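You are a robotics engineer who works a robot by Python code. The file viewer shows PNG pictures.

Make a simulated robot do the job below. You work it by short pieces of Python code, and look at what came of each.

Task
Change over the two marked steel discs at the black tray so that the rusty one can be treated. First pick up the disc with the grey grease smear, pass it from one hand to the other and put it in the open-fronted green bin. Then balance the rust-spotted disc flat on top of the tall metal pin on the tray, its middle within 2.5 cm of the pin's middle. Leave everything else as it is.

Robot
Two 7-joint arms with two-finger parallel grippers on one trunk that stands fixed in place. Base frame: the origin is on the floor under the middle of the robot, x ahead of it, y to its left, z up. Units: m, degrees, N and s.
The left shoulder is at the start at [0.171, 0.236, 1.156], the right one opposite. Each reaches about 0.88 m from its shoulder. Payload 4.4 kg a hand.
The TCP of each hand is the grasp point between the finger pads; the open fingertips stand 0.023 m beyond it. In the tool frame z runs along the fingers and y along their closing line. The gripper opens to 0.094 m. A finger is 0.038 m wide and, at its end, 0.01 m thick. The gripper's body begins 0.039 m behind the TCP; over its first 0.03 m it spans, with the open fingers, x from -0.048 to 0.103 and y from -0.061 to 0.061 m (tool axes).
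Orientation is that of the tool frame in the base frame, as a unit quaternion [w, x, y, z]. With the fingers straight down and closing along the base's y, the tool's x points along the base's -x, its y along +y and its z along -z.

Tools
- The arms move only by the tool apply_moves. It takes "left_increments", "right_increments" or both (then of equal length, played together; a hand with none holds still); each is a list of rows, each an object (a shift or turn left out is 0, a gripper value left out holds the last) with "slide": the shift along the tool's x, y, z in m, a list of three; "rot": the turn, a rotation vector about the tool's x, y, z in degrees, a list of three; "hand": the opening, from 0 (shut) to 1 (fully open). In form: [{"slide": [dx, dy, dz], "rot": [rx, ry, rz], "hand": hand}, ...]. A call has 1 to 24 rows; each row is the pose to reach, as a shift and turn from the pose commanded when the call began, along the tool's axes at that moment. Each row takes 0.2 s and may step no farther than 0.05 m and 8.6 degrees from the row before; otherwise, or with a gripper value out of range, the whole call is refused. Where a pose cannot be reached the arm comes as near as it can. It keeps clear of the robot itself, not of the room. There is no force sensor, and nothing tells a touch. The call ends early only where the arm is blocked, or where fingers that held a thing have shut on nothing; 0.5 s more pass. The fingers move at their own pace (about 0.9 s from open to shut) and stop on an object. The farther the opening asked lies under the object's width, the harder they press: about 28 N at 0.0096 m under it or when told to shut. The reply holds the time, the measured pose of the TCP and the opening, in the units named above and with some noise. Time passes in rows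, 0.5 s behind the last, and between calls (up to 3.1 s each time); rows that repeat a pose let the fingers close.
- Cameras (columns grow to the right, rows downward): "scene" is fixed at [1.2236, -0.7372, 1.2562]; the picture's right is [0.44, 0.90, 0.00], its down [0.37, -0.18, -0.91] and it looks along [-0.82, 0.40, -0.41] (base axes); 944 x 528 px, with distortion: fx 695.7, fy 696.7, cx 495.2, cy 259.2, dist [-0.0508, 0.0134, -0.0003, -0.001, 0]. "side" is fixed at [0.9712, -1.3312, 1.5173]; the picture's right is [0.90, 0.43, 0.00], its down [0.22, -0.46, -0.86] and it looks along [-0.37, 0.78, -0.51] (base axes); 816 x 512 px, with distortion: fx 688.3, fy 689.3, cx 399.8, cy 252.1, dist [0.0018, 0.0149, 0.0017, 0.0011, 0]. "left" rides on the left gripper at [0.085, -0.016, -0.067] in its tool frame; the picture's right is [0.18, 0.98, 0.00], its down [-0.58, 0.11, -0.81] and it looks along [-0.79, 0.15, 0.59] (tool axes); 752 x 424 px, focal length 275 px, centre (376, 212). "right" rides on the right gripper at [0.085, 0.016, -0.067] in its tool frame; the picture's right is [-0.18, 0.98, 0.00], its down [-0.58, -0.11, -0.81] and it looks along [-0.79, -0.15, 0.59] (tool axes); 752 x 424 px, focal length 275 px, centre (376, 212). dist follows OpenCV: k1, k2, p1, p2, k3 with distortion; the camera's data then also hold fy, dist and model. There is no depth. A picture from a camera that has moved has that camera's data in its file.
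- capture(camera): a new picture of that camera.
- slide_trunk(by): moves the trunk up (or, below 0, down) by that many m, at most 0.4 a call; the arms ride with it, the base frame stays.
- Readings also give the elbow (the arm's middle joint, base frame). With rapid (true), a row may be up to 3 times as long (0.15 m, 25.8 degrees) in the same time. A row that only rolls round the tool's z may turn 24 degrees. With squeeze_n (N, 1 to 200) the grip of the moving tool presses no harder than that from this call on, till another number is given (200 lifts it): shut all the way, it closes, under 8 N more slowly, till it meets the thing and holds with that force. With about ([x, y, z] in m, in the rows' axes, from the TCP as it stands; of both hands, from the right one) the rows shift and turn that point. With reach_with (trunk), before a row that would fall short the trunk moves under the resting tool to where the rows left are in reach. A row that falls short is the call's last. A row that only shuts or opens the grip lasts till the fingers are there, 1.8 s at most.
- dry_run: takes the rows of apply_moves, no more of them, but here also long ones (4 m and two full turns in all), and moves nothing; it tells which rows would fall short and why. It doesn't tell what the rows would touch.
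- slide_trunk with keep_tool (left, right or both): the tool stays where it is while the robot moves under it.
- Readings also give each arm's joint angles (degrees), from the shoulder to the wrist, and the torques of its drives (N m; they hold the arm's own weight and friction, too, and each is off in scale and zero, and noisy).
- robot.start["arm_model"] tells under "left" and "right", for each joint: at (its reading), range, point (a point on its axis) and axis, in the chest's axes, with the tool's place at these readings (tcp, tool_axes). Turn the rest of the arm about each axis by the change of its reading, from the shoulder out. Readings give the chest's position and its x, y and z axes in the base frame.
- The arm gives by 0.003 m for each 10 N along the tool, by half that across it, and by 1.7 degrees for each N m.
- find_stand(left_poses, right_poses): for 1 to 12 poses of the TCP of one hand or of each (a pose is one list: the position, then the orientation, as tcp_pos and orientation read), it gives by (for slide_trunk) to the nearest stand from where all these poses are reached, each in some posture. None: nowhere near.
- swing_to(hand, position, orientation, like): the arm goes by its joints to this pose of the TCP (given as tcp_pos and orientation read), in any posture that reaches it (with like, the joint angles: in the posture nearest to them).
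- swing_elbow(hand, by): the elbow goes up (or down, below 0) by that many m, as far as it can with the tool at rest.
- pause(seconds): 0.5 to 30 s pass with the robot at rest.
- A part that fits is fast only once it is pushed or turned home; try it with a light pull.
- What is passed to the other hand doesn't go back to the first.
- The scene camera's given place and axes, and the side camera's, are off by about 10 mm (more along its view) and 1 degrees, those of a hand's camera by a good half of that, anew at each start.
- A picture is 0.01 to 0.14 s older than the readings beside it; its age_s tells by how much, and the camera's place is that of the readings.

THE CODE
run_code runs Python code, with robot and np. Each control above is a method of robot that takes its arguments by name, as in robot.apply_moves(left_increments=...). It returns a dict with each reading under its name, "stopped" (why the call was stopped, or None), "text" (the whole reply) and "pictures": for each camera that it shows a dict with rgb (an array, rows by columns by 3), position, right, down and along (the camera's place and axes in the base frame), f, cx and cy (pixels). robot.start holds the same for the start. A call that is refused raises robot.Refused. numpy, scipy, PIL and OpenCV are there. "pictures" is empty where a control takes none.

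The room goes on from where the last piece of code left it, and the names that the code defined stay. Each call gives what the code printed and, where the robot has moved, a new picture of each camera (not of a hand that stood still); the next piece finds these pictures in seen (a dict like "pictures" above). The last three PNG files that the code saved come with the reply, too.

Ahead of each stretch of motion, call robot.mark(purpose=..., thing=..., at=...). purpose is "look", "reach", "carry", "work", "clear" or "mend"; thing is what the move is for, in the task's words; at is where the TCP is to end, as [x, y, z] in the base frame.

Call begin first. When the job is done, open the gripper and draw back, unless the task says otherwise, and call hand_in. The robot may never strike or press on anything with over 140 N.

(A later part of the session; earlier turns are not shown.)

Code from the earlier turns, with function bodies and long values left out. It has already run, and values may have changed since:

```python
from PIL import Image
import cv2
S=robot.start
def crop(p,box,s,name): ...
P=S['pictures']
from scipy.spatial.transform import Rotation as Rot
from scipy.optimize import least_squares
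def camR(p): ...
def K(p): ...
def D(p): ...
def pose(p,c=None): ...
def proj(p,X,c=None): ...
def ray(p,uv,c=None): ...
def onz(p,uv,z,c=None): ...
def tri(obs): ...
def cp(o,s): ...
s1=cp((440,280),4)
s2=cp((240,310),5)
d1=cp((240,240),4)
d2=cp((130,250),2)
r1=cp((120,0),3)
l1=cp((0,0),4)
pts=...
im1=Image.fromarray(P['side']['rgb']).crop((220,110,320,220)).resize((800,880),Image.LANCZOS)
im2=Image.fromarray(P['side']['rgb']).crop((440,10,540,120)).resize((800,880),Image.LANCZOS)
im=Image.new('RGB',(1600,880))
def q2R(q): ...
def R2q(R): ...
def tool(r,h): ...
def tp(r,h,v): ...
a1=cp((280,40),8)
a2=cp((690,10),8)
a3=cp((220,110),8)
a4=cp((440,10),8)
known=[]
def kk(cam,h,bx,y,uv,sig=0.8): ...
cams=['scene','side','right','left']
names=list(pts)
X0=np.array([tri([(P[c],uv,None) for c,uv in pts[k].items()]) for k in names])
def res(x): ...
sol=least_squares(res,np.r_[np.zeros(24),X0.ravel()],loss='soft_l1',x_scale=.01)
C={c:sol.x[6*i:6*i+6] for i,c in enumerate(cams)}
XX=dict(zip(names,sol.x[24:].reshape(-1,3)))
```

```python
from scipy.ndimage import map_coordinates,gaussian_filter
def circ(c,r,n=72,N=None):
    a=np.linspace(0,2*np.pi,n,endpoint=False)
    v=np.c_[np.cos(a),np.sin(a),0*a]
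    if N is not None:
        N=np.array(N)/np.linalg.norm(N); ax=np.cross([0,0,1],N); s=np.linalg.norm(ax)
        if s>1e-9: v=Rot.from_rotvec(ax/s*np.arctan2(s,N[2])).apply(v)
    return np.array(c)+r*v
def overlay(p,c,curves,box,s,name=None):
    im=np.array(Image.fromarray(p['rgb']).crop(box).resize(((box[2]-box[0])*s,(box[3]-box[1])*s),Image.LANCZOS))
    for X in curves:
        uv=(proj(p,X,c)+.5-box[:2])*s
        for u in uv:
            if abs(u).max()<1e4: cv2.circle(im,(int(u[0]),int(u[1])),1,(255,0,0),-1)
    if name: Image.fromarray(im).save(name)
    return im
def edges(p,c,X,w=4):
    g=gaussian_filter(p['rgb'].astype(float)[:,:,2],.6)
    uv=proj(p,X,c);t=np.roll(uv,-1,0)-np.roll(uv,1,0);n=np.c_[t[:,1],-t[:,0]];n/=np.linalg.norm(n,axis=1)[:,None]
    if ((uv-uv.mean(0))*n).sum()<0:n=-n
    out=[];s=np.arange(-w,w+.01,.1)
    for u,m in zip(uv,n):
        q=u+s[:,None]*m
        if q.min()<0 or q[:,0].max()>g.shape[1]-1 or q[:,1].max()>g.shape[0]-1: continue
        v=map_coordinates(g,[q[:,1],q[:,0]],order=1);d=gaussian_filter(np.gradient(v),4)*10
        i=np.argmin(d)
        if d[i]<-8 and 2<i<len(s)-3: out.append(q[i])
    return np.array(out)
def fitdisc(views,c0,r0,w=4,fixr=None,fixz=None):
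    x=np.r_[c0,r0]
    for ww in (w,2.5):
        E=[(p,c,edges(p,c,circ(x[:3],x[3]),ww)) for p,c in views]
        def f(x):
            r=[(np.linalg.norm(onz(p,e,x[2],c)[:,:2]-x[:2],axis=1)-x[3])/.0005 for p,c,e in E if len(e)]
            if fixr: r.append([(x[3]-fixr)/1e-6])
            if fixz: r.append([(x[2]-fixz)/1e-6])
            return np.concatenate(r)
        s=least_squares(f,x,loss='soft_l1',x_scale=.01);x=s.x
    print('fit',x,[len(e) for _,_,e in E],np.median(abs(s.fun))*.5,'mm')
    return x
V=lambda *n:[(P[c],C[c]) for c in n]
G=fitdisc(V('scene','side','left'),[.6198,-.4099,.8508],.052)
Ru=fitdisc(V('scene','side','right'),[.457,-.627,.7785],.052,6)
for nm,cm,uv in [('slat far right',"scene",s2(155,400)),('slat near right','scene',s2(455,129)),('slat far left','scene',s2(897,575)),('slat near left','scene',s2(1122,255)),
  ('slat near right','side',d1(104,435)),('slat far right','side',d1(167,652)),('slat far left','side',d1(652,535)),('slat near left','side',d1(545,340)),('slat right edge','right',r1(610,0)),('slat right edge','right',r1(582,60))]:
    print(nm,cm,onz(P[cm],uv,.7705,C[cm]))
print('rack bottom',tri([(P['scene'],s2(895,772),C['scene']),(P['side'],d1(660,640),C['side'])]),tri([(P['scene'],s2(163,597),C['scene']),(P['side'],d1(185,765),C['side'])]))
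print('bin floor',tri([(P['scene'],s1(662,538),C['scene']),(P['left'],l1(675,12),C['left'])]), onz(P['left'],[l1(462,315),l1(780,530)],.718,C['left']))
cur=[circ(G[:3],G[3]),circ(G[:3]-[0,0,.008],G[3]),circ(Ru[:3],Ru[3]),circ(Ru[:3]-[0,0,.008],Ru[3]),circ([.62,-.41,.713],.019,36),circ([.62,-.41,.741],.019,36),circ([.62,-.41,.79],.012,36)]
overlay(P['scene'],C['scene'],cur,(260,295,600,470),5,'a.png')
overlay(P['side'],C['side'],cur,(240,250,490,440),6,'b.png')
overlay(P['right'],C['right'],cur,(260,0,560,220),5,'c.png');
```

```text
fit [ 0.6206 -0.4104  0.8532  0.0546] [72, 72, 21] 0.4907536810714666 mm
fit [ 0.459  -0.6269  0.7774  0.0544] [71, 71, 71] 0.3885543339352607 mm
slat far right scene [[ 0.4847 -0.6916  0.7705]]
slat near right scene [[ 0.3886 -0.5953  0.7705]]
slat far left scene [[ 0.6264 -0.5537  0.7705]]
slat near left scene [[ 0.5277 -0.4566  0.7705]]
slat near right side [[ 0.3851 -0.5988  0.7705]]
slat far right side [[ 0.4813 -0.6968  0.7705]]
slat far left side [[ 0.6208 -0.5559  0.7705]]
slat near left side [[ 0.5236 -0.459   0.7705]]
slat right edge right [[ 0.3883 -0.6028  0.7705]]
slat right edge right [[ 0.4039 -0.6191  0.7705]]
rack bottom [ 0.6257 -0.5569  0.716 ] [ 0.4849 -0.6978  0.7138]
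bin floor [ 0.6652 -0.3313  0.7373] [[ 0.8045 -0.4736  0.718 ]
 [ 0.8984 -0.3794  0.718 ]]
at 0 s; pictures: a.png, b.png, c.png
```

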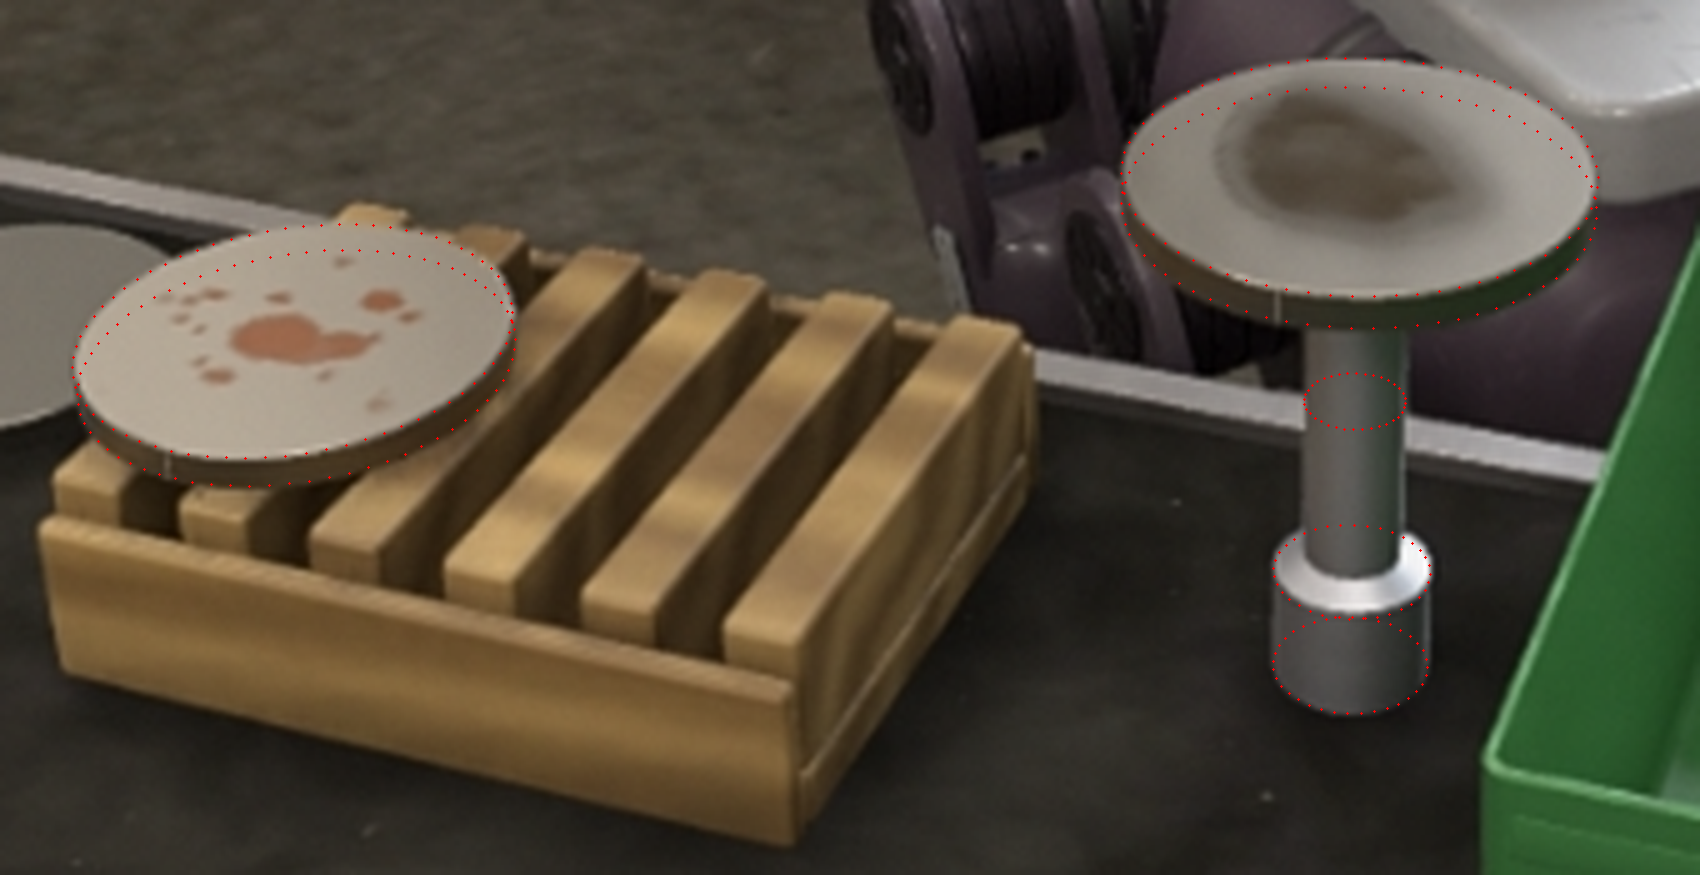

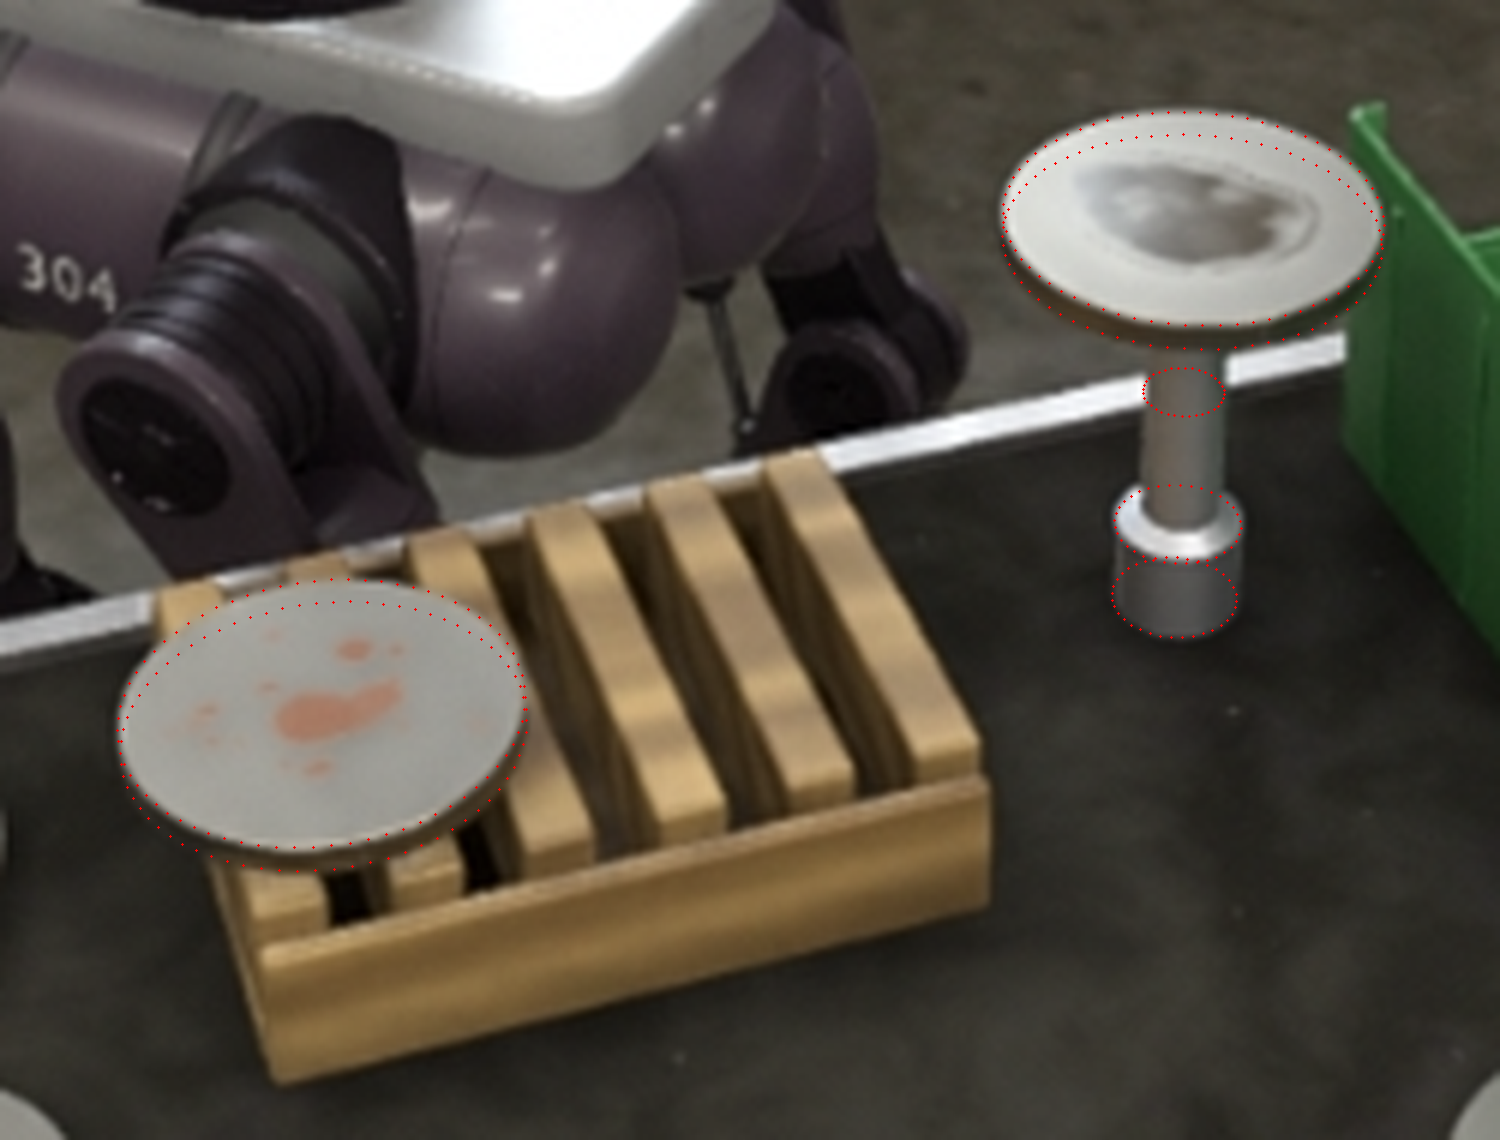

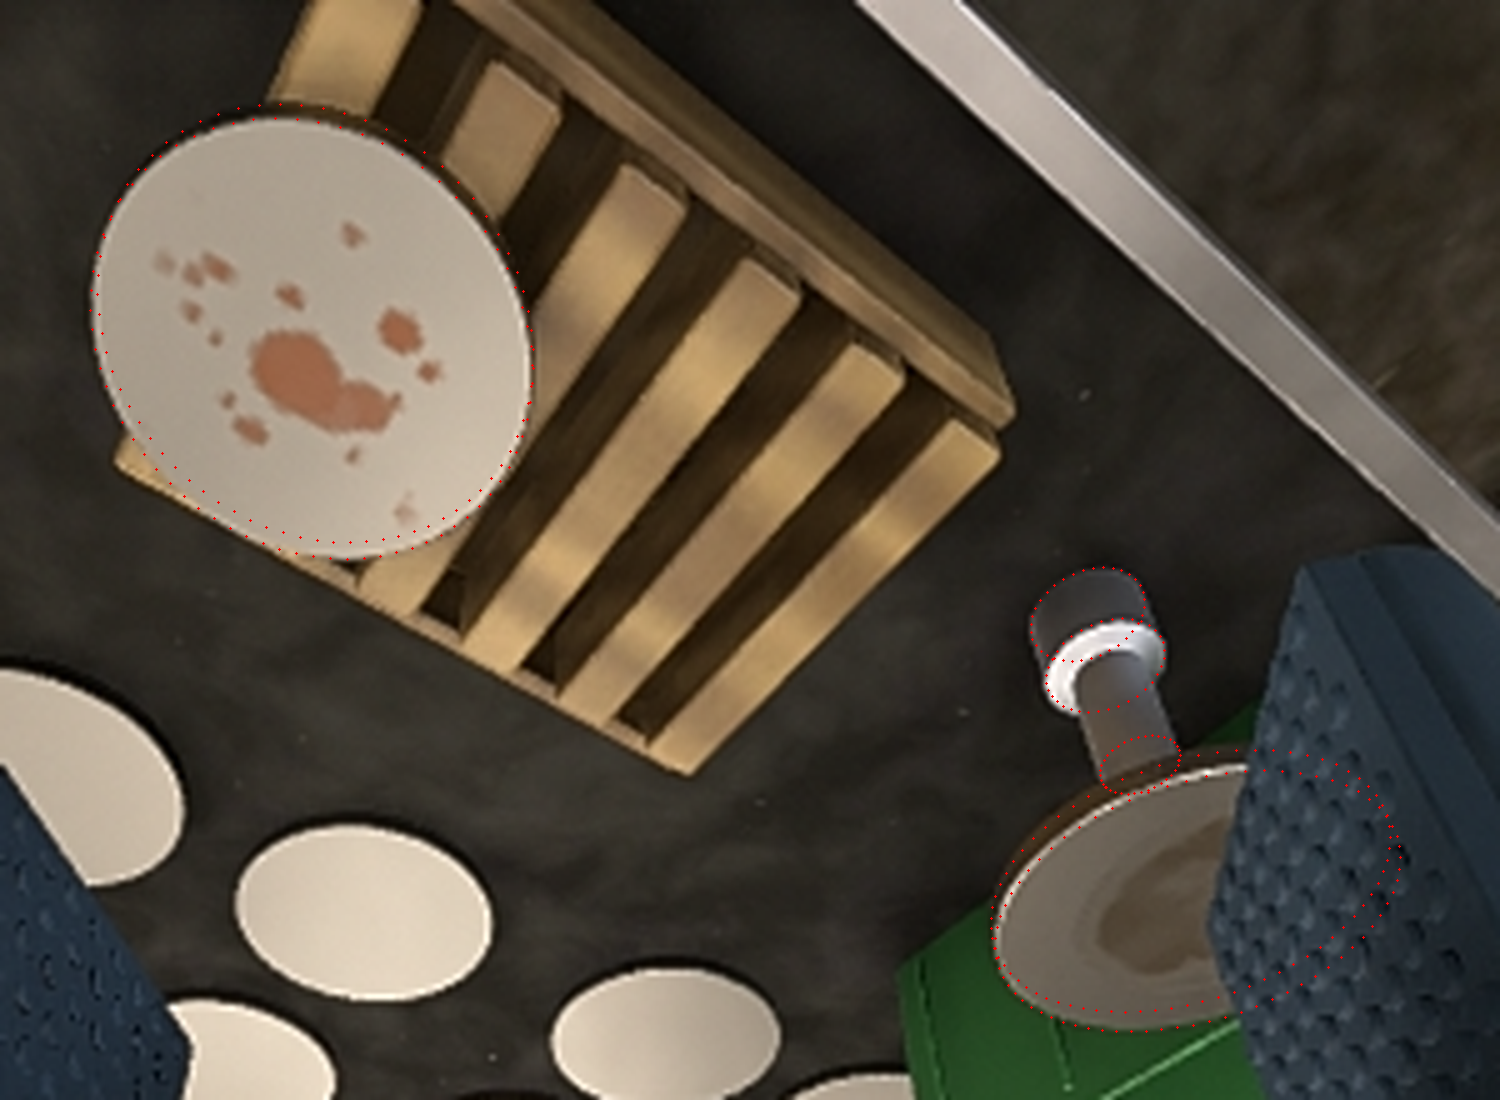

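```python
AM=S['arm_model']
def chest(r): return np.array(r['chest axes']).T,np.array(r['chest position'])
def fk(h,q,ch):
    m=AM[h];R=np.eye(3);t=np.zeros(3);pts_=[];ax=[]
    for i in range(7):
        p=np.array(m['point'][i]);a=np.array(m['axis'][i]);a=a/np.linalg.norm(a)
        pts_.append(R@p+t);ax.append(R@a)
        Ri=Rot.from_rotvec(a*np.radians(q[i]-m['at'][i])).as_matrix()
        t=R@(p-Ri@p)+t;R=R@Ri
    Rc,tc=ch
    return Rc@R@np.array(m['tool_axes']).T,Rc@(R@np.array(m['tcp'])+t)+tc,np.array(pts_)@Rc.T+tc,np.array(ax)@Rc.T
ch0=chest(S)
for h in('left','right'):
    R,t,p,a=fk(h,AM[h]['at'],ch0);print(R,t,p)
def ikstep(h,q,Rt,tt,ch,n=15):
    q=np.array(q,float);rg=np.array(AM[h]['range'])
    for _ in range(n):
        R,t,p,a=fk(h,q,ch)
        e=np.r_[tt-t,.3*Rot.from_matrix(Rt@R.T).as_rotvec()]
        if np.linalg.norm(e)<1e-4:break
        J=np.r_[np.cross(a,t-p).T,.3*a.T]
        mg=np.minimum(q-rg[:,0],rg[:,1]-q);W=np.diag(np.clip(mg/25,.03,1))
        dq=W@J.T@np.linalg.solve(J@W@J.T+1e-5*np.eye(6),e)
        q=np.clip(q+np.degrees(dq)*min(1,.2/abs(dq).max()),rg[:,0],rg[:,1])
    return q,np.linalg.norm(e)
def follow(h,q,poses,ch,verb=True):
    for Rt,tt in poses:
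        R0,t0,_,_=fk(h,q,ch);rv=Rot.from_matrix(Rt@R0.T).as_rotvec();mx=0
        for s in np.linspace(0,1,21)[1:]:
            q,e=ikstep(h,q,Rot.from_rotvec(rv*s).as_matrix()@R0,t0+(tt-t0)*s,ch);mx=max(mx,e)
        if verb:print('  ',h,np.round(q),'err %.4f'%mx,'turn %.0f'%np.degrees(np.linalg.norm(rv)),'elbow',np.round(fk(h,q,ch)[2][3],2))
    return q
def ori(head,pitch,up,roll=0):
    hd,pt=np.radians([head,pitch])
    z=np.array([np.cos(hd)*np.cos(pt),np.sin(hd)*np.cos(pt),-np.sin(pt)])
    y=up*np.array([np.cos(hd)*np.sin(pt),np.sin(hd)*np.sin(pt),np.cos(pt)])
    return np.c_[np.cross(y,z),y,z]@Rot.from_euler('z',roll,degrees=True).as_matrix()
TA=-44.7
U=np.array([np.cos(np.radians(TA)),np.sin(np.radians(TA)),0]);Vv=np.array([-U[1],U[0],0]);Z=np.array([0,0,1.])
T=lambda u,v,z:u*U+v*Vv+z*Z
uvz=lambda X:np.array(X)@np.c_[U,Vv,Z]
for k in XX:print(k,uvz(XX[k]))
Gc=np.array([.6204,-.4102,.849]);Rc_=np.array([.459,-.6269,.7737])
def at(c,R,d): return (R,np.array(c)-R[:,2]*d)
for up in(1,-1):
  for hd in(-20,10):
    print('A right up',up,hd)
    follow('right',AM['right']['at'],[at(Gc,ori(hd,0,up),.11),at(Gc,ori(hd,0,up),.043),at([.58,-.2,.96],ori(45,0,up),.043),at(Rc_+[0,0,.1],ori(45,15,up),.12),at(Rc_,ori(45,15,up),.055),at(Gc,ori(hd,0,up),.055)],ch0)
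  print('A left up',up)
  follow('left',AM['left']['at'],[at([.58,-.2,.96],ori(-75,0,up),.1),at([.58,-.2,.96],ori(-75,0,up),.05),(ori(TA,50,up),T(.74,.295,.81))],ch0)
im1=Image.fromarray(P['side']['rgb']).crop((170,60,320,220)).resize((900,960),Image.LANCZOS)
im2=Image.fromarray(P['side']['rgb']).crop((410,0,560,160)).resize((900,960),Image.LANCZOS)
im=Image.new('RGB',(1800,960));im.paste(im1,(0,0));im.paste(im2,(900,0));im.save('c.png')
print(proj(P['side'],[P['right']['position'],P['left']['position']],C['side']))
```

```text
[[-1.     -0.0008 -0.    ]
 [-0.0008  1.      0.0001]
 [-0.      0.     -1.    ]] [ 0.5735 -0.0742  1.1068] [[ 0.1416  0.1712  1.1368]
 [ 0.1709  0.2364  1.156 ]
 [ 0.2817  0.2531  1.1628]
 [ 0.5445  0.2616  1.1862]
 [ 0.5752  0.1545  1.2147]
 [ 0.5734 -0.0742  1.2689]
 [ 0.5734 -0.0742  1.2139]]
[[-1.     -0.0003 -0.0005]
 [-0.0003  1.     -0.0008]
 [ 0.0005 -0.0008 -1.    ]] [ 0.3808 -0.5375  1.064 ] [[ 0.1417 -0.1704  1.1368]
 [ 0.134  -0.2438  1.1418]
 [ 0.1036 -0.3513  1.1299]
 [ 0.0615 -0.6113  1.1121]
 [ 0.17   -0.6082  1.1505]
 [ 0.3809 -0.5374  1.226 ]
 [ 0.3809 -0.5374  1.1711]]
binFR [0.6756 0.2228 0.8381]
binFL [0.6749 0.3687 0.838 ]
binBR [0.9046 0.2209 0.8379]
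binBL [0.9052 0.3681 0.838 ]
trayNL [0.6307 0.545  0.7203]
trayNR [ 0.6312 -0.3551  0.7198]
rackFL [0.8333 0.0442 0.7579]
rackFR [ 0.8343 -0.1547  0.7573]
rust1 [ 0.7468 -0.1096  0.7784]
rust2 [ 0.7912 -0.1297  0.7786]
rust3 [ 0.7339 -0.1288  0.7784]
rust4 [ 0.7546 -0.1354  0.7786]
binfloorFL [0.6805 0.3622 0.7195]
lipL [0.6764 0.3577 0.7831]
grease [0.7288 0.1446 0.8508]
rustc [ 0.7636 -0.1254  0.7726]
pinshoulder [0.7293 0.1447 0.7426]
slatNL [0.6885 0.0433 0.765 ]
A right up 1 -20
   right [  5. -16.  25. 129.  24. -19.  60.] err 0.0000 turn 132 elbow [ 0.07 -0.15  0.78]
   right [ 17. -13.  32. 121.  22. -22.  60.] err 0.0000 turn 0 elbow [ 0.14 -0.17  0.77]
   right [ 12.  27.  10. 132.  79. -42.  52.] err 0.0000 turn 65 elbow [ 0.13 -0.41  0.8 ]
   right [ -6.  50.  52.  72. 127. -93.   4.] err 0.0000 turn 15 elbow [ 0.05 -0.55  0.94]
   right [  2.  44.  42.  67. 120. -89.  -5.] err 0.0001 turn 0 elbow [ 0.09 -0.52  0.88]
   right [ 17. -16.  33. 122.  28. -23.  52.] err 0.0000 turn 67 elbow [ 0.13 -0.15  0.77]
A right up 1 10
   right [  5.   3.  37. 120.  82. -44.  27.] err 0.0000 turn 114 elbow [ 0.06 -0.28  0.77]
   right [ 13.   5.  35. 114.  74. -41.  30.] err 0.0000 turn 0 elbow [ 0.12 -0.29  0.76]
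   right [ 17.  10.  19. 132.  75. -61.  47.] err 0.0000 turn 35 elbow [ 0.15 -0.31  0.77]
   right [   1.   46.   59.   72.  117. -100.    9.] err 0.0000 turn 15 elbow [ 0.08 -0.53  0.91]
   right [  8.  39.  51.  67. 109. -96.  -2.] err 0.0001 turn 0 elbow [ 0.11 -0.5   0.86]
   right [ 14.   1.  39. 116.  74. -46.  28.] err 0.0000 turn 38 elbow [ 0.13 -0.26  0.76]
A left up 1
   left [  70.   42.  -66.  118. -164.   13. -172.] err 0.2840 turn 169 elbow [0.46 0.4  0.96]
   left [  74.   35.  -68.  111. -164.   15. -172.] err 0.2812 turn 54 elbow [0.48 0.35 0.96]
   left [ 121.  -20. -147.   29. -164.  -19.  -95.] err 0.1675 turn 62 elbow [ 0.43 -0.03  1.11]
A right up -1 -20
   right [ -66.  147.   29.  125.  -15. -115.   72.] err 0.1116 turn 109 elbow [ 0.41 -0.48  1.21]
   right [ -66.  147.   30.  116.  -14. -103.   71.] err 0.0914 turn 13 elbow [ 0.41 -0.48  1.21]
   right [-49. 145.  20. 128. -73. -71.  73.] err 0.0000 turn 70 elbow [ 0.39 -0.48  1.28]
   right [ -66.  112.    9.   69. -127.  -92.  119.] err 0.0488 turn 15 elbow [ 0.21 -0.6   1.23]
   right [ -66.  138.    1.   72.  -97. -107.  104.] err 0.2786 turn 7 elbow [ 0.35 -0.53  1.22]
   right [ -66.  147.   30.  117.  -14. -106.   71.] err 0.0938 turn 73 elbow [ 0.41 -0.48  1.21]
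A right up -1 10
   right [-10.  39.  11. 119. -11.   2. -39.] err 0.0000 turn 126 elbow [ 0.01 -0.49  0.88]
   right [  1.  42.   6. 114. -11.  -2. -39.] err 0.0000 turn 0 elbow [ 0.08 -0.5   0.87]
   right [ 14.  66. -14. 132.  -1.  -2. -31.] err 0.0000 turn 35 elbow [ 0.18 -0.58  0.97]
   right [-32.  77.  21.  71.  -3.  77. -27.] err 0.0000 turn 15 elbow [ 0.05 -0.61  1.11]
   right [-10.  70.   3.  66. -10.  71. -30.] err 0.0001 turn 0 elbow [ 0.08 -0.6   1.02]
   right [ -1.  41.   7. 115.  -9.  -1. -40.] err 0.0000 turn 38 elbow [ 0.06 -0.49  0.87]
A left up -1
   left [  54.   31.  -47.  116. -127.   19.  -96.] err 0.0000 turn 91 elbow [0.39 0.37 0.87]
   left [  57.   24.  -48.  109. -130.   20.  -96.] err 0.0000 turn 0 elbow [0.41 0.32 0.86]
   left [  90.  -16.  -38.   26. -151.   44.  -79.] err 0.0000 turn 58 elbow [0.44 0.02 1.  ]
[[224.98   122.6832]
 [444.9189  44.3718]]
at 0 s; pictures: c.png
```

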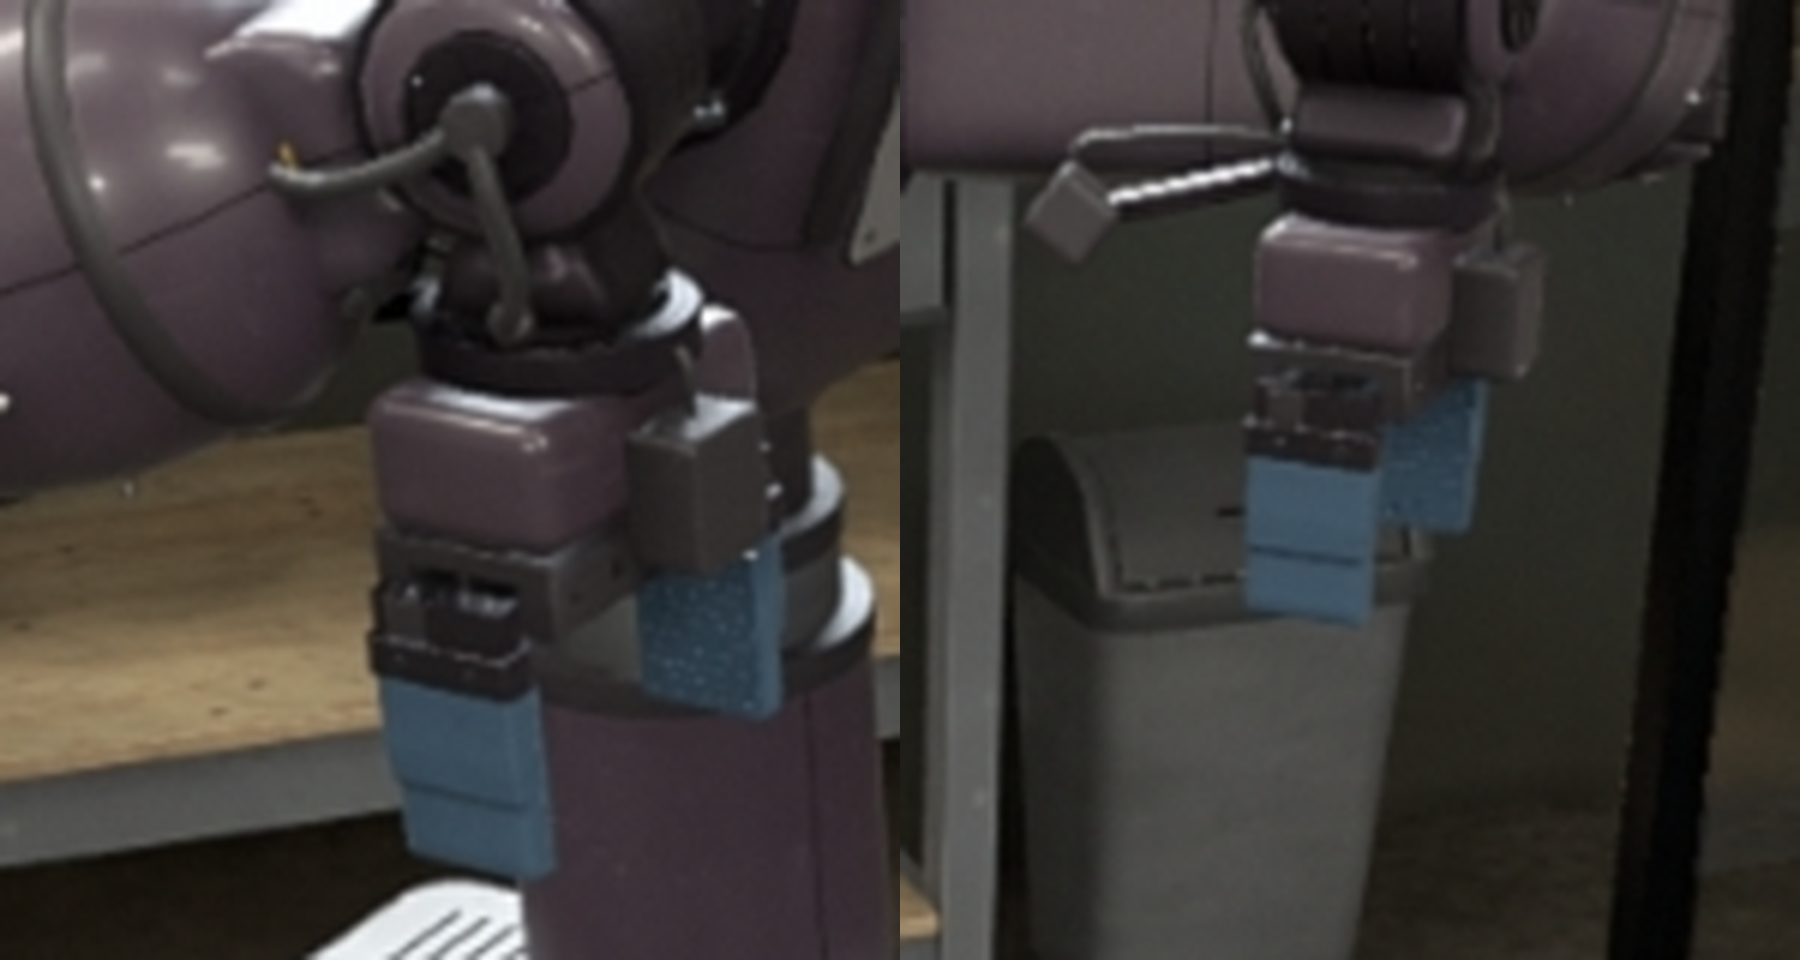

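```python
CMD={'left':tool(S,'left'),'right':tool(S,'right')}
def rows(h,poses,hands=None):
    R0,t0=CMD[h];out=[]
    for i,(R,t) in enumerate(poses):
        d={'slide':[float(x) for x in R0.T@(t-t0)],'rot':[float(x) for x in Rot.from_matrix(R0.T@R).as_rotvec(degrees=True)]}
        if hands is not None and hands[i] is not None:d['hand']=float(hands[i])
        out.append(d)
    return out
H=[.58,-.25,.96]
print('A right',robot.dry_run(right_increments=rows('right',[at(Gc,ori(10,0,1),.11),at(Gc,ori(10,0,1),.043),at(H,ori(45,0,1),.043),at(Rc_+[0,0,.1],ori(45,15,1),.12),at(Rc_,ori(45,15,1),.055),at(Gc,ori(20,0,1),.055)]))['text'])
print('A left',robot.dry_run(left_increments=rows('left',[at(H,ori(-75,0,-1),.11),at(H,ori(-75,0,-1),.05),(ori(TA,50,-1),T(.74,.295,.93)),(ori(TA,50,-1),T(.74,.295,.80)),(ori(TA,55,-1),T(.78,.295,.80))]))['text'])
print('B left',robot.dry_run(left_increments=rows('left',[at(Gc,ori(-50,0,-1),.11),at(Gc,ori(-50,0,-1),.043),at(H,ori(-70,0,-1),.043)]))['text'])
print('B right',robot.dry_run(right_increments=rows('right',[at(H,ori(45,0,1),.11),at(H,ori(45,0,1),.05),(ori(TA,50,1),T(.76,.295,.93)),(ori(TA,50,1),T(.76,.295,.80)),(ori(TA,50,1),T(.7,.295,.93)),at(Rc_+[0,0,.1],ori(45,15,1),.12),at(Rc_,ori(45,15,1),.055),at(Gc,ori(20,0,1),.055)]))['text'])
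print('post',uvz(tri([(P['scene'],(915,335),C['scene']),(P['side'],(531,210),C['side'])])))
print('blue bin',uvz(onz(P['scene'],[(258,270),(125,250)],.5,C['scene'])))
print('wrist in side',proj(P['side'],[T(.767,-.334,.816),T(.767,-.48,.816),T(.85,-.48,.816),T(.85,-.48,.95),T(.5,-.55,.9)],C['side']))
crop(P['right'],(0,0,250,424),3,'a.png')
```

```text
A right every row is in reach
A left left hand would fall short: row 4, 5 (row 4: the arm would meet the robot's body; short by 0.054 m and 0.0 degrees; no clear posture reaches the last pose from here; with reach_with the robot looks for a place from which the rows are in reach)
B left left hand would fall short: row 1, 2, 3 (row 1: joint 5 at its end (1 is at the shoulder); short by 0.113 m and 30.0 degrees; another posture of the arm reaches the last pose; with reach_with the robot looks for a place from which the rows are in reach)
B right every row is in reach
post [0.1097 0.7095 0.5977]
blue bin [[ 0.0677 -0.7768  0.5   ]
 [ 0.0743 -1.2169  0.5   ]]
wrist in side [[152.4582 379.245 ]
 [ 45.5009 402.8453]
 [ 41.2842 444.3182]
 [ 13.2034 366.7633]
 [ -3.373  267.4055]]
at 0 s; pictures: scene, side, a.png
```

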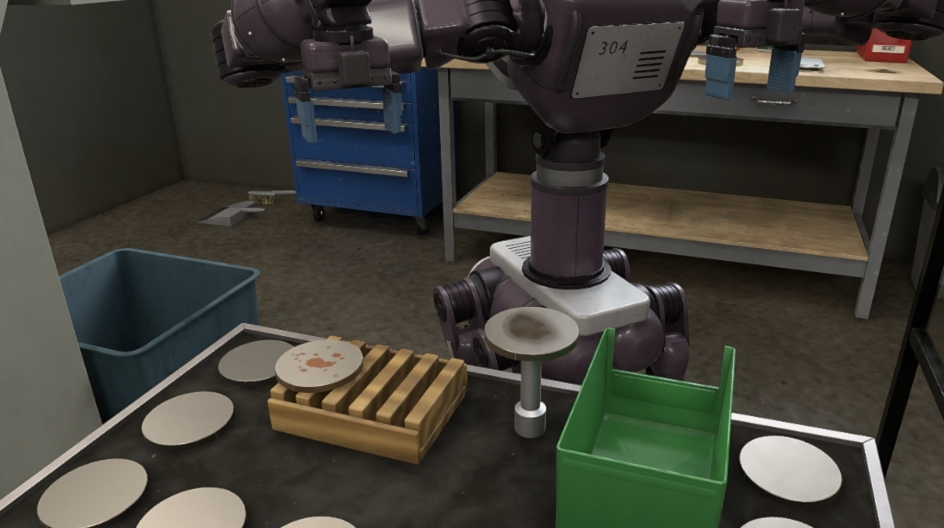

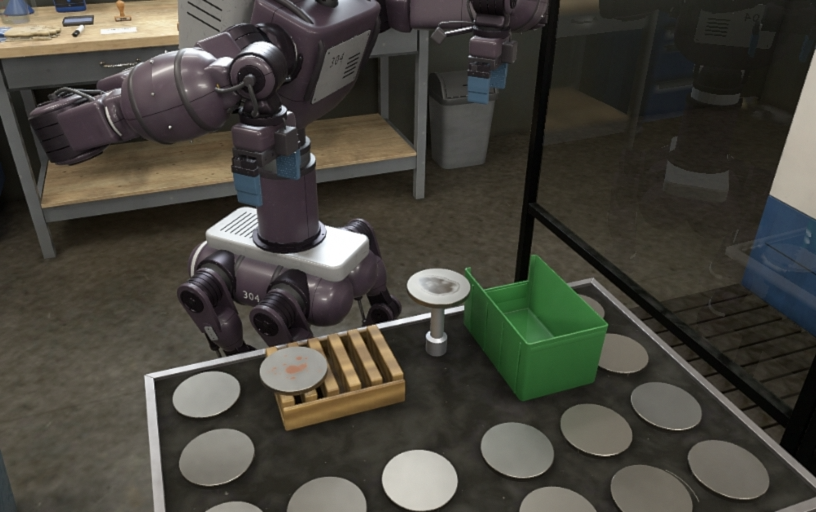

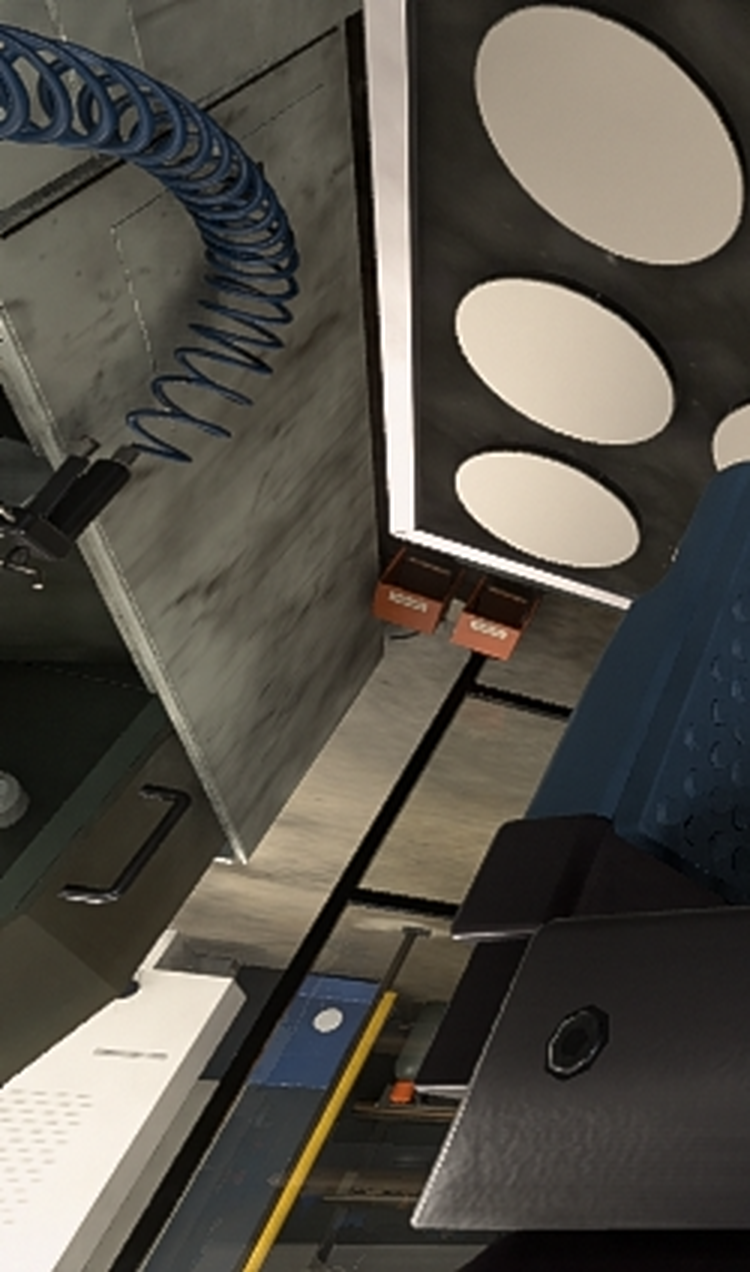

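```python
pl=lambda ps:[[float(x) for x in t]+R2q(R) for R,t in ps]
LA=[at(H,ori(-75,0,-1),.05),(ori(TA,50,-1),T(.74,.295,.93)),(ori(TA,50,-1),T(.76,.295,.80)),(ori(TA,55,-1),T(.80,.295,.80))]
RA=[at(Gc,ori(10,0,1),.11),at(Gc,ori(10,0,1),.043),at(H,ori(45,0,1),.043),at(Rc_,ori(45,15,1),.12),at(Rc_,ori(45,15,1),.055)]
print(robot.find_stand(left_poses=pl(LA))['text'])
print(robot.find_stand(left_poses=pl(LA),right_poses=pl(RA))['text'])
for hd in(-55,-45,-35,-25):
    print(hd,robot.find_stand(left_poses=pl([at(Gc,ori(hd,0,-1),.11),at(Gc,ori(hd,0,-1),.043)]))['text'])
    print(hd,robot.dry_run(left_increments=rows('left',[at(Gc,ori(hd,0,-1),.11),at(Gc,ori(hd,0,-1),.043)]))['text'])
    follow('left',AM['left']['at'],[at(Gc,ori(hd,0,-1),.11),at(Gc,ori(hd,0,-1),.043)],ch0)
```

```text
by: None
by: None
-55 by: None
-55 left hand would fall short: row 1, 2 (row 1: joint 5 at its end (1 is at the shoulder); short by 0.096 m and 26.0 degrees; the last pose is in reach with the trunk moved by -0.05 m; with reach_with the robot looks for a place from which the rows are in reach)
   left [  37.  -21.  -34.   77. -156.   13. -123.] err 0.0147 turn 95 elbow [0.24 0.07 0.81]
   left [  52.  -23.  -32.   58. -164.    5. -108.] err 0.0144 turn 0 elbow [0.3  0.04 0.85]
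-45 by: None
-45 left hand would fall short: row 1, 2 (row 1: joint 5 at its end (1 is at the shoulder); short by 0.122 m and 33.0 degrees; the last pose is in reach with the trunk moved by -0.1 m; with reach_with the robot looks for a place from which the rows are in reach)
   left [ 136.  -23. -146.   76. -164.   73.   80.] err 0.0791 turn 98 elbow [ 0.4  -0.06  1.18]
   left [ 128.  -23. -147.   58. -164.   61.   76.] err 0.0943 turn 8 elbow [ 0.41 -0.05  1.14]
-35 by: None
-35 left hand would fall short: row 1, 2 (row 1: joint 5 at its end (1 is at the shoulder); short by 0.126 m and 34.0 degrees; no clear posture reaches the last pose from here; with reach_with the robot looks for a place from which the rows are in reach)
   left [ 128.  -23. -135.   71. -164.   77.   63.] err 0.0242 turn 102 elbow [ 0.41 -0.06  1.14]
   left [ 121.  -23. -139.   53. -164.   64.   60.] err 0.0584 turn 2 elbow [ 0.41 -0.05  1.11]
-25 by: None
-25 left hand would fall short: row 1, 2 (row 1: the arm would meet the robot's body; short by 0.119 m and 33.0 degrees; no clear posture reaches the last pose from here; with reach_with the robot looks for a place from which the rows are in reach)
   left [ 119.  -23. -126.   63. -164.   82.   49.] err 0.0267 turn 107 elbow [ 0.41 -0.05  1.1 ]
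   left [ 114.  -23. -129.   45. -164.   69.   46.] err 0.0670 turn 2 elbow [ 0.41 -0.04  1.07]
at 0 s; pictures: scene, side
```

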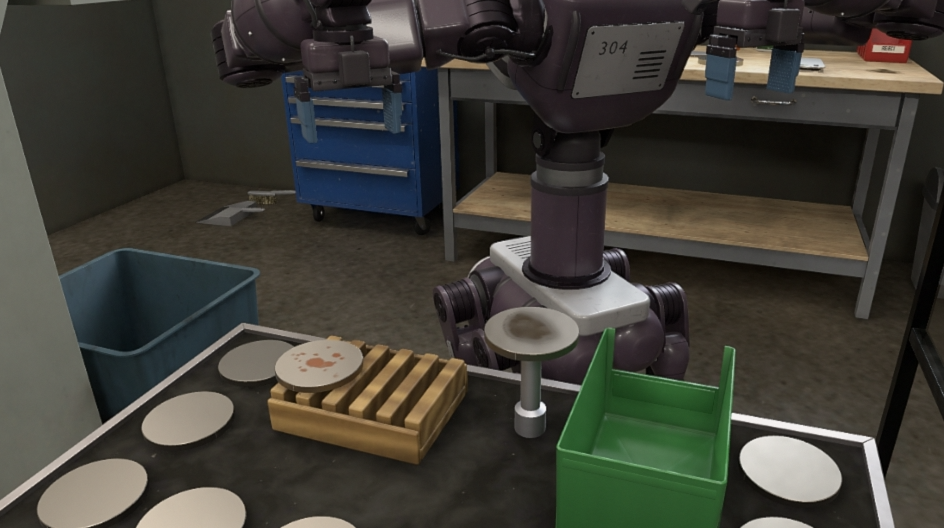

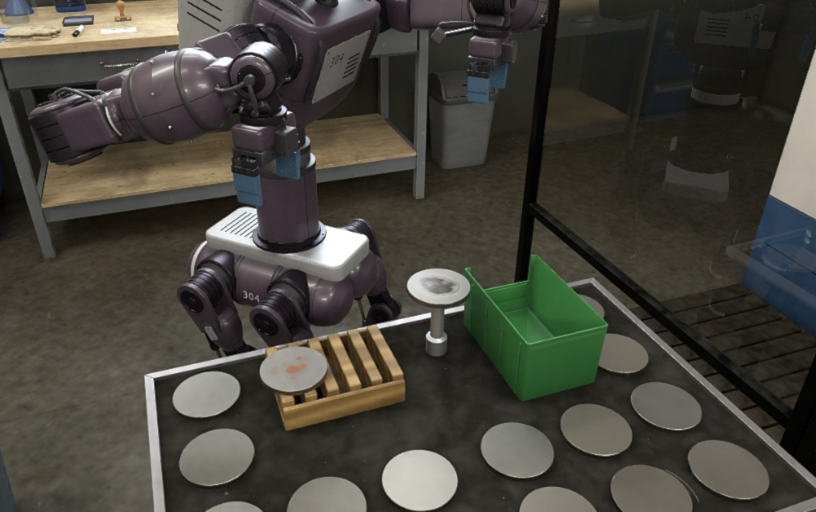

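```python
import time
t0=time.time()
def fs(h,ps): return robot.find_stand(**{h+'_poses':pl(ps)})['text']
print('H',fs('left',[at(H,ori(-75,0,-1),.05)]))
print('RA',fs('right',RA))
for hd in(-75,-65,-55,-45):
    print('pin',hd,[fs('left',[at(Gc,ori(hd,0,-1),d)]) for d in(.09,.05)])
for pt in(40,50,60):
  for u in(.70,.73,.76):
    print('bin',pt,u,[fs('left',[(ori(TA+dh,pt,-1),T(u,.30,.80))]) for dh in(0,-15,-30)])
print(time.time()-t0)
```

```text
H by: 0.0
RA by: -0.1
pin -75 ['by: -0.1', 'by: -0.1']
pin -65 ['by: 0.0', 'by: None']
pin -55 ['by: 0.0', 'by: None']
pin -45 ['by: 0.0', 'by: None']
bin 40 0.7 ['by: -0.1', 'by: -0.1', 'by: -0.1']
bin 40 0.73 ['by: -0.1', 'by: -0.1', 'by: -0.1']
bin 40 0.76 ['by: -0.1', 'by: -0.1', 'by: -0.1']
bin 50 0.7 ['by: -0.1', 'by: -0.1', 'by: -0.1']
bin 50 0.73 ['by: -0.1', 'by: -0.1', 'by: -0.1']
bin 50 0.76 ['by: -0.1', 'by: -0.1', 'by: -0.1']
bin 60 0.7 ['by: -0.1', 'by: -0.1', 'by: -0.1']
bin 60 0.73 ['by: -0.1', 'by: -0.1', 'by: -0.1']
bin 60 0.76 ['by: None', 'by: None', 'by: None']
4.724299192428589
at 0 s; pictures: scene, side
```

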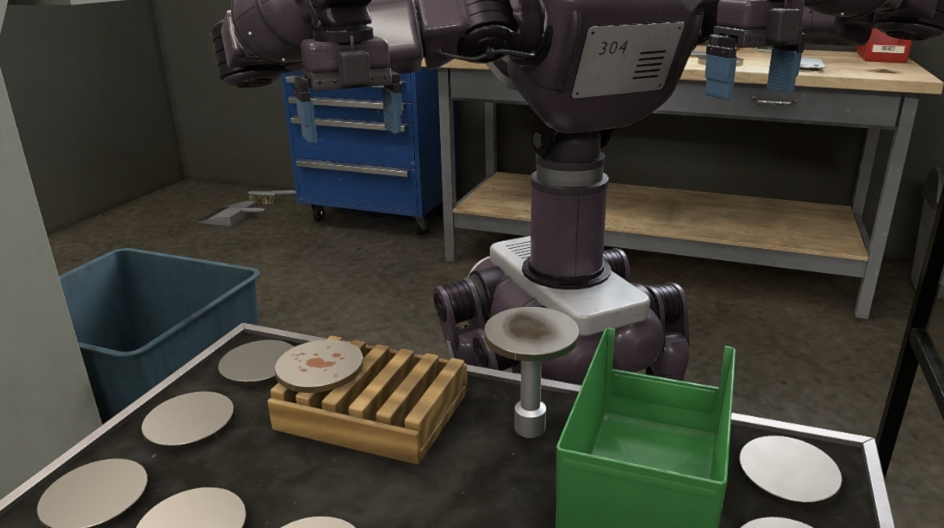

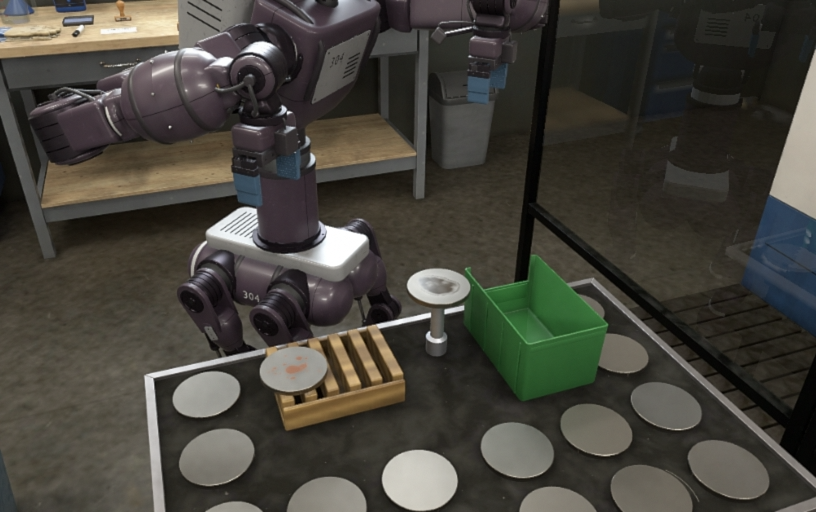

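```python
def dr(h,ps,dz=0):
    s=robot.dry_run(**{h+'_increments':rows(h,[(R,t+dz*Z) for R,t in ps])})['text']
    return s.replace('; with reach_with the robot looks for a place from which the rows are in reach','').replace(h+' hand would fall short: ','')
for dz in(.1,.15):
    for hd in(-72,-65,-58):
        print('B',dz,hd,dr('left',[at(Gc+[0,0,.03],ori(hd,5,-1),.13),at(Gc,ori(hd,0,-1),.09),at(Gc,ori(hd,0,-1),.048)],dz))
    for pt,u in((45,.76),(45,.775),(45,.79),(45,.81)):
        print('A',dz,pt,u,dr('left',[at([.6,-.2,.9],ori(-75,0,-1),.05),(ori(TA,30,-1),T(.72,.29,.89)),(ori(TA,pt,-1),T(u,.29,.795))],dz))
```

```text
B 0.1 -72 every row is in reach
B 0.1 -65 row 2, 3 (row 2: the arm would meet the robot's body; short by 0.059 m and 6.0 degrees; another posture of the arm reaches the last pose)
B 0.1 -58 row 1, 2, 3 (row 1: joint 5 at its end (1 is at the shoulder); short by 0.037 m and 13.0 degrees; another posture of the arm reaches the last pose)
A 0.1 45 0.76 row 3 (row 3: the arm would meet the robot's body; short by 0.022 m and 3.0 degrees; the last pose is in reach with the trunk moved by -0.05 m)
A 0.1 45 0.775 row 3 (row 3: the arm would meet the robot's body; short by 0.037 m and 5.0 degrees; no clear posture reaches the last pose from here)
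A 0.1 45 0.79 row 3 (row 3: the arm would meet the robot's body; short by 0.047 m and 6.0 degrees; no clear posture reaches the last pose from here)
A 0.1 45 0.81 row 3 (row 3: the arm would meet the robot's body; short by 0.061 m and 7.0 degrees; no clear posture reaches the last pose from here)
B 0.15 -72 every row is in reach
B 0.15 -65 row 2, 3 (row 2: the arm would meet the robot's body; short by 0.037 m and 4.0 degrees; another posture of the arm reaches the last pose)
B 0.15 -58 row 1 (row 1: the arm would meet the robot's body; short by 0.013 m and 5.0 degrees; another posture of the arm reaches the last pose)
A 0.15 45 0.76 every row is in reach
A 0.15 45 0.775 row 3 (row 3: the arm would meet the robot's body; short by 0.025 m and 3.0 degrees; no clear posture reaches the last pose from here)
A 0.15 45 0.79 row 3 (row 3: the arm would meet the robot's body; short by 0.043 m and 5.0 degrees; no clear posture reaches the last pose from here)
A 0.15 45 0.81 row 3 (row 3: the arm would meet the robot's body; short by 0.059 m and 7.0 degrees; no clear posture reaches the last pose from here)
at 0 s; pictures: scene, side
```

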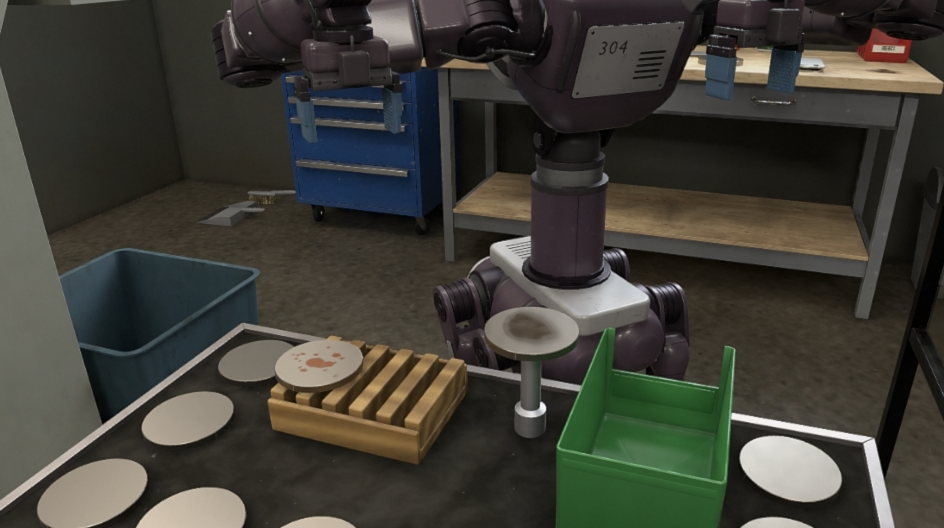

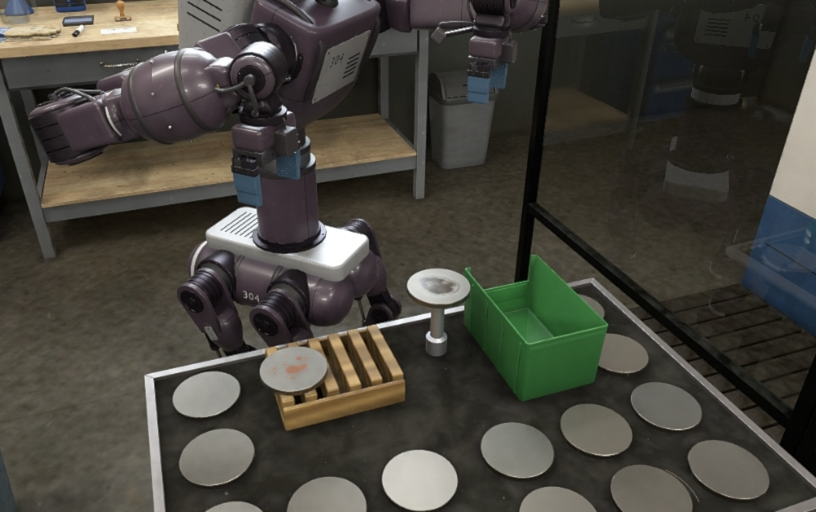

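```python
for dz in(.1,.14):
  for hd in(-62,-55,-48):
    for nm,via in (('a',(ori(-50,10,-1),np.array([.58,-.2,.92]))),('b',(ori(-35,20,-1),np.array([.58,-.17,.93]))),('c',(ori(-55,0,-1),np.array([.57,-.22,.88])))):
        print('B',dz,hd,nm,dr('left',[via,at(Gc,ori(hd,0,-1),.10),at(Gc,ori(hd,0,-1),.048),at(Gc,ori(hd,0,-1),.03),at(Gc,ori(hd,0,-1),.01)],dz))
```

```text
B 0.1 -62 a row 2 (row 2: the arm would meet the robot's body; short by 0.115 m and 13.0 degrees; another posture of the arm reaches the last pose)
B 0.1 -62 b row 2 (row 2: the arm would meet the robot's body; short by 0.097 m and 21.0 degrees; another posture of the arm reaches the last pose)
B 0.1 -62 c row 3 (row 3: the arm would meet the robot's body; short by 0.009 m and 0.0 degrees; another posture of the arm reaches the last pose)
B 0.1 -55 a row 2 (row 2: the arm would meet the robot's body; short by 0.123 m and 10.0 degrees; another posture of the arm reaches the last pose)
B 0.1 -55 b row 2, 5 (row 2: the arm would meet the robot's body; short by 0.108 m and 19.0 degrees; another posture of the arm reaches the last pose)
B 0.1 -55 c row 5 (row 5: the arm would meet the robot's body; short by 0.009 m and 0.0 degrees; another posture of the arm reaches the last pose)
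B 0.1 -48 a row 2 (row 2: the arm would meet the robot's body; short by 0.133 m and 9.0 degrees; another posture of the arm reaches the last pose)
B 0.1 -48 b row 2 (row 2: the arm would meet the robot's body; short by 0.124 m and 17.0 degrees; another posture of the arm reaches the last pose)
B 0.1 -48 c row 2 (row 2: the arm would meet the robot's body; short by 0.12 m and 7.0 degrees; another posture of the arm reaches the last pose)
B 0.14 -62 a row 2 (row 2: the arm would meet the robot's body; short by 0.076 m and 9.0 degrees; another posture of the arm reaches the last pose)
B 0.14 -62 b row 2, 3, 4, 5 (row 2: joint 5 at its end (1 is at the shoulder); short by 0.154 m and 33.0 degrees; another posture of the arm reaches the last pose)
B 0.14 -62 c row 2 (row 2: the arm would meet the robot's body; short by 0.091 m and 6.0 degrees; another posture of the arm reaches the last pose)
B 0.14 -55 a row 2 (row 2: the arm would meet the robot's body; short by 0.085 m and 7.0 degrees; another posture of the arm reaches the last pose)
B 0.14 -55 b row 2, 3, 4, 5 (row 2: joint 5 at its end (1 is at the shoulder); short by 0.146 m and 26.0 degrees; another posture of the arm reaches the last pose)
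B 0.14 -55 c row 2 (row 2: the arm would meet the robot's body; short by 0.094 m and 0.0 degrees; another posture of the arm reaches the last pose)
B 0.14 -48 a row 2 (row 2: the arm would meet the robot's body; short by 0.097 m and 6.0 degrees; another posture of the arm reaches the last pose)
B 0.14 -48 b row 2, 3, 4, 5 (row 2: joint 5 at its end (1 is at the shoulder); short by 0.147 m and 21.0 degrees; another posture of the arm reaches the last pose)
B 0.14 -48 c row 2 (row 2: the arm would meet the robot's body; short by 0.108 m and 7.0 degrees; another posture of the arm reaches the last pose)
at 0 s; pictures: scene, side
```

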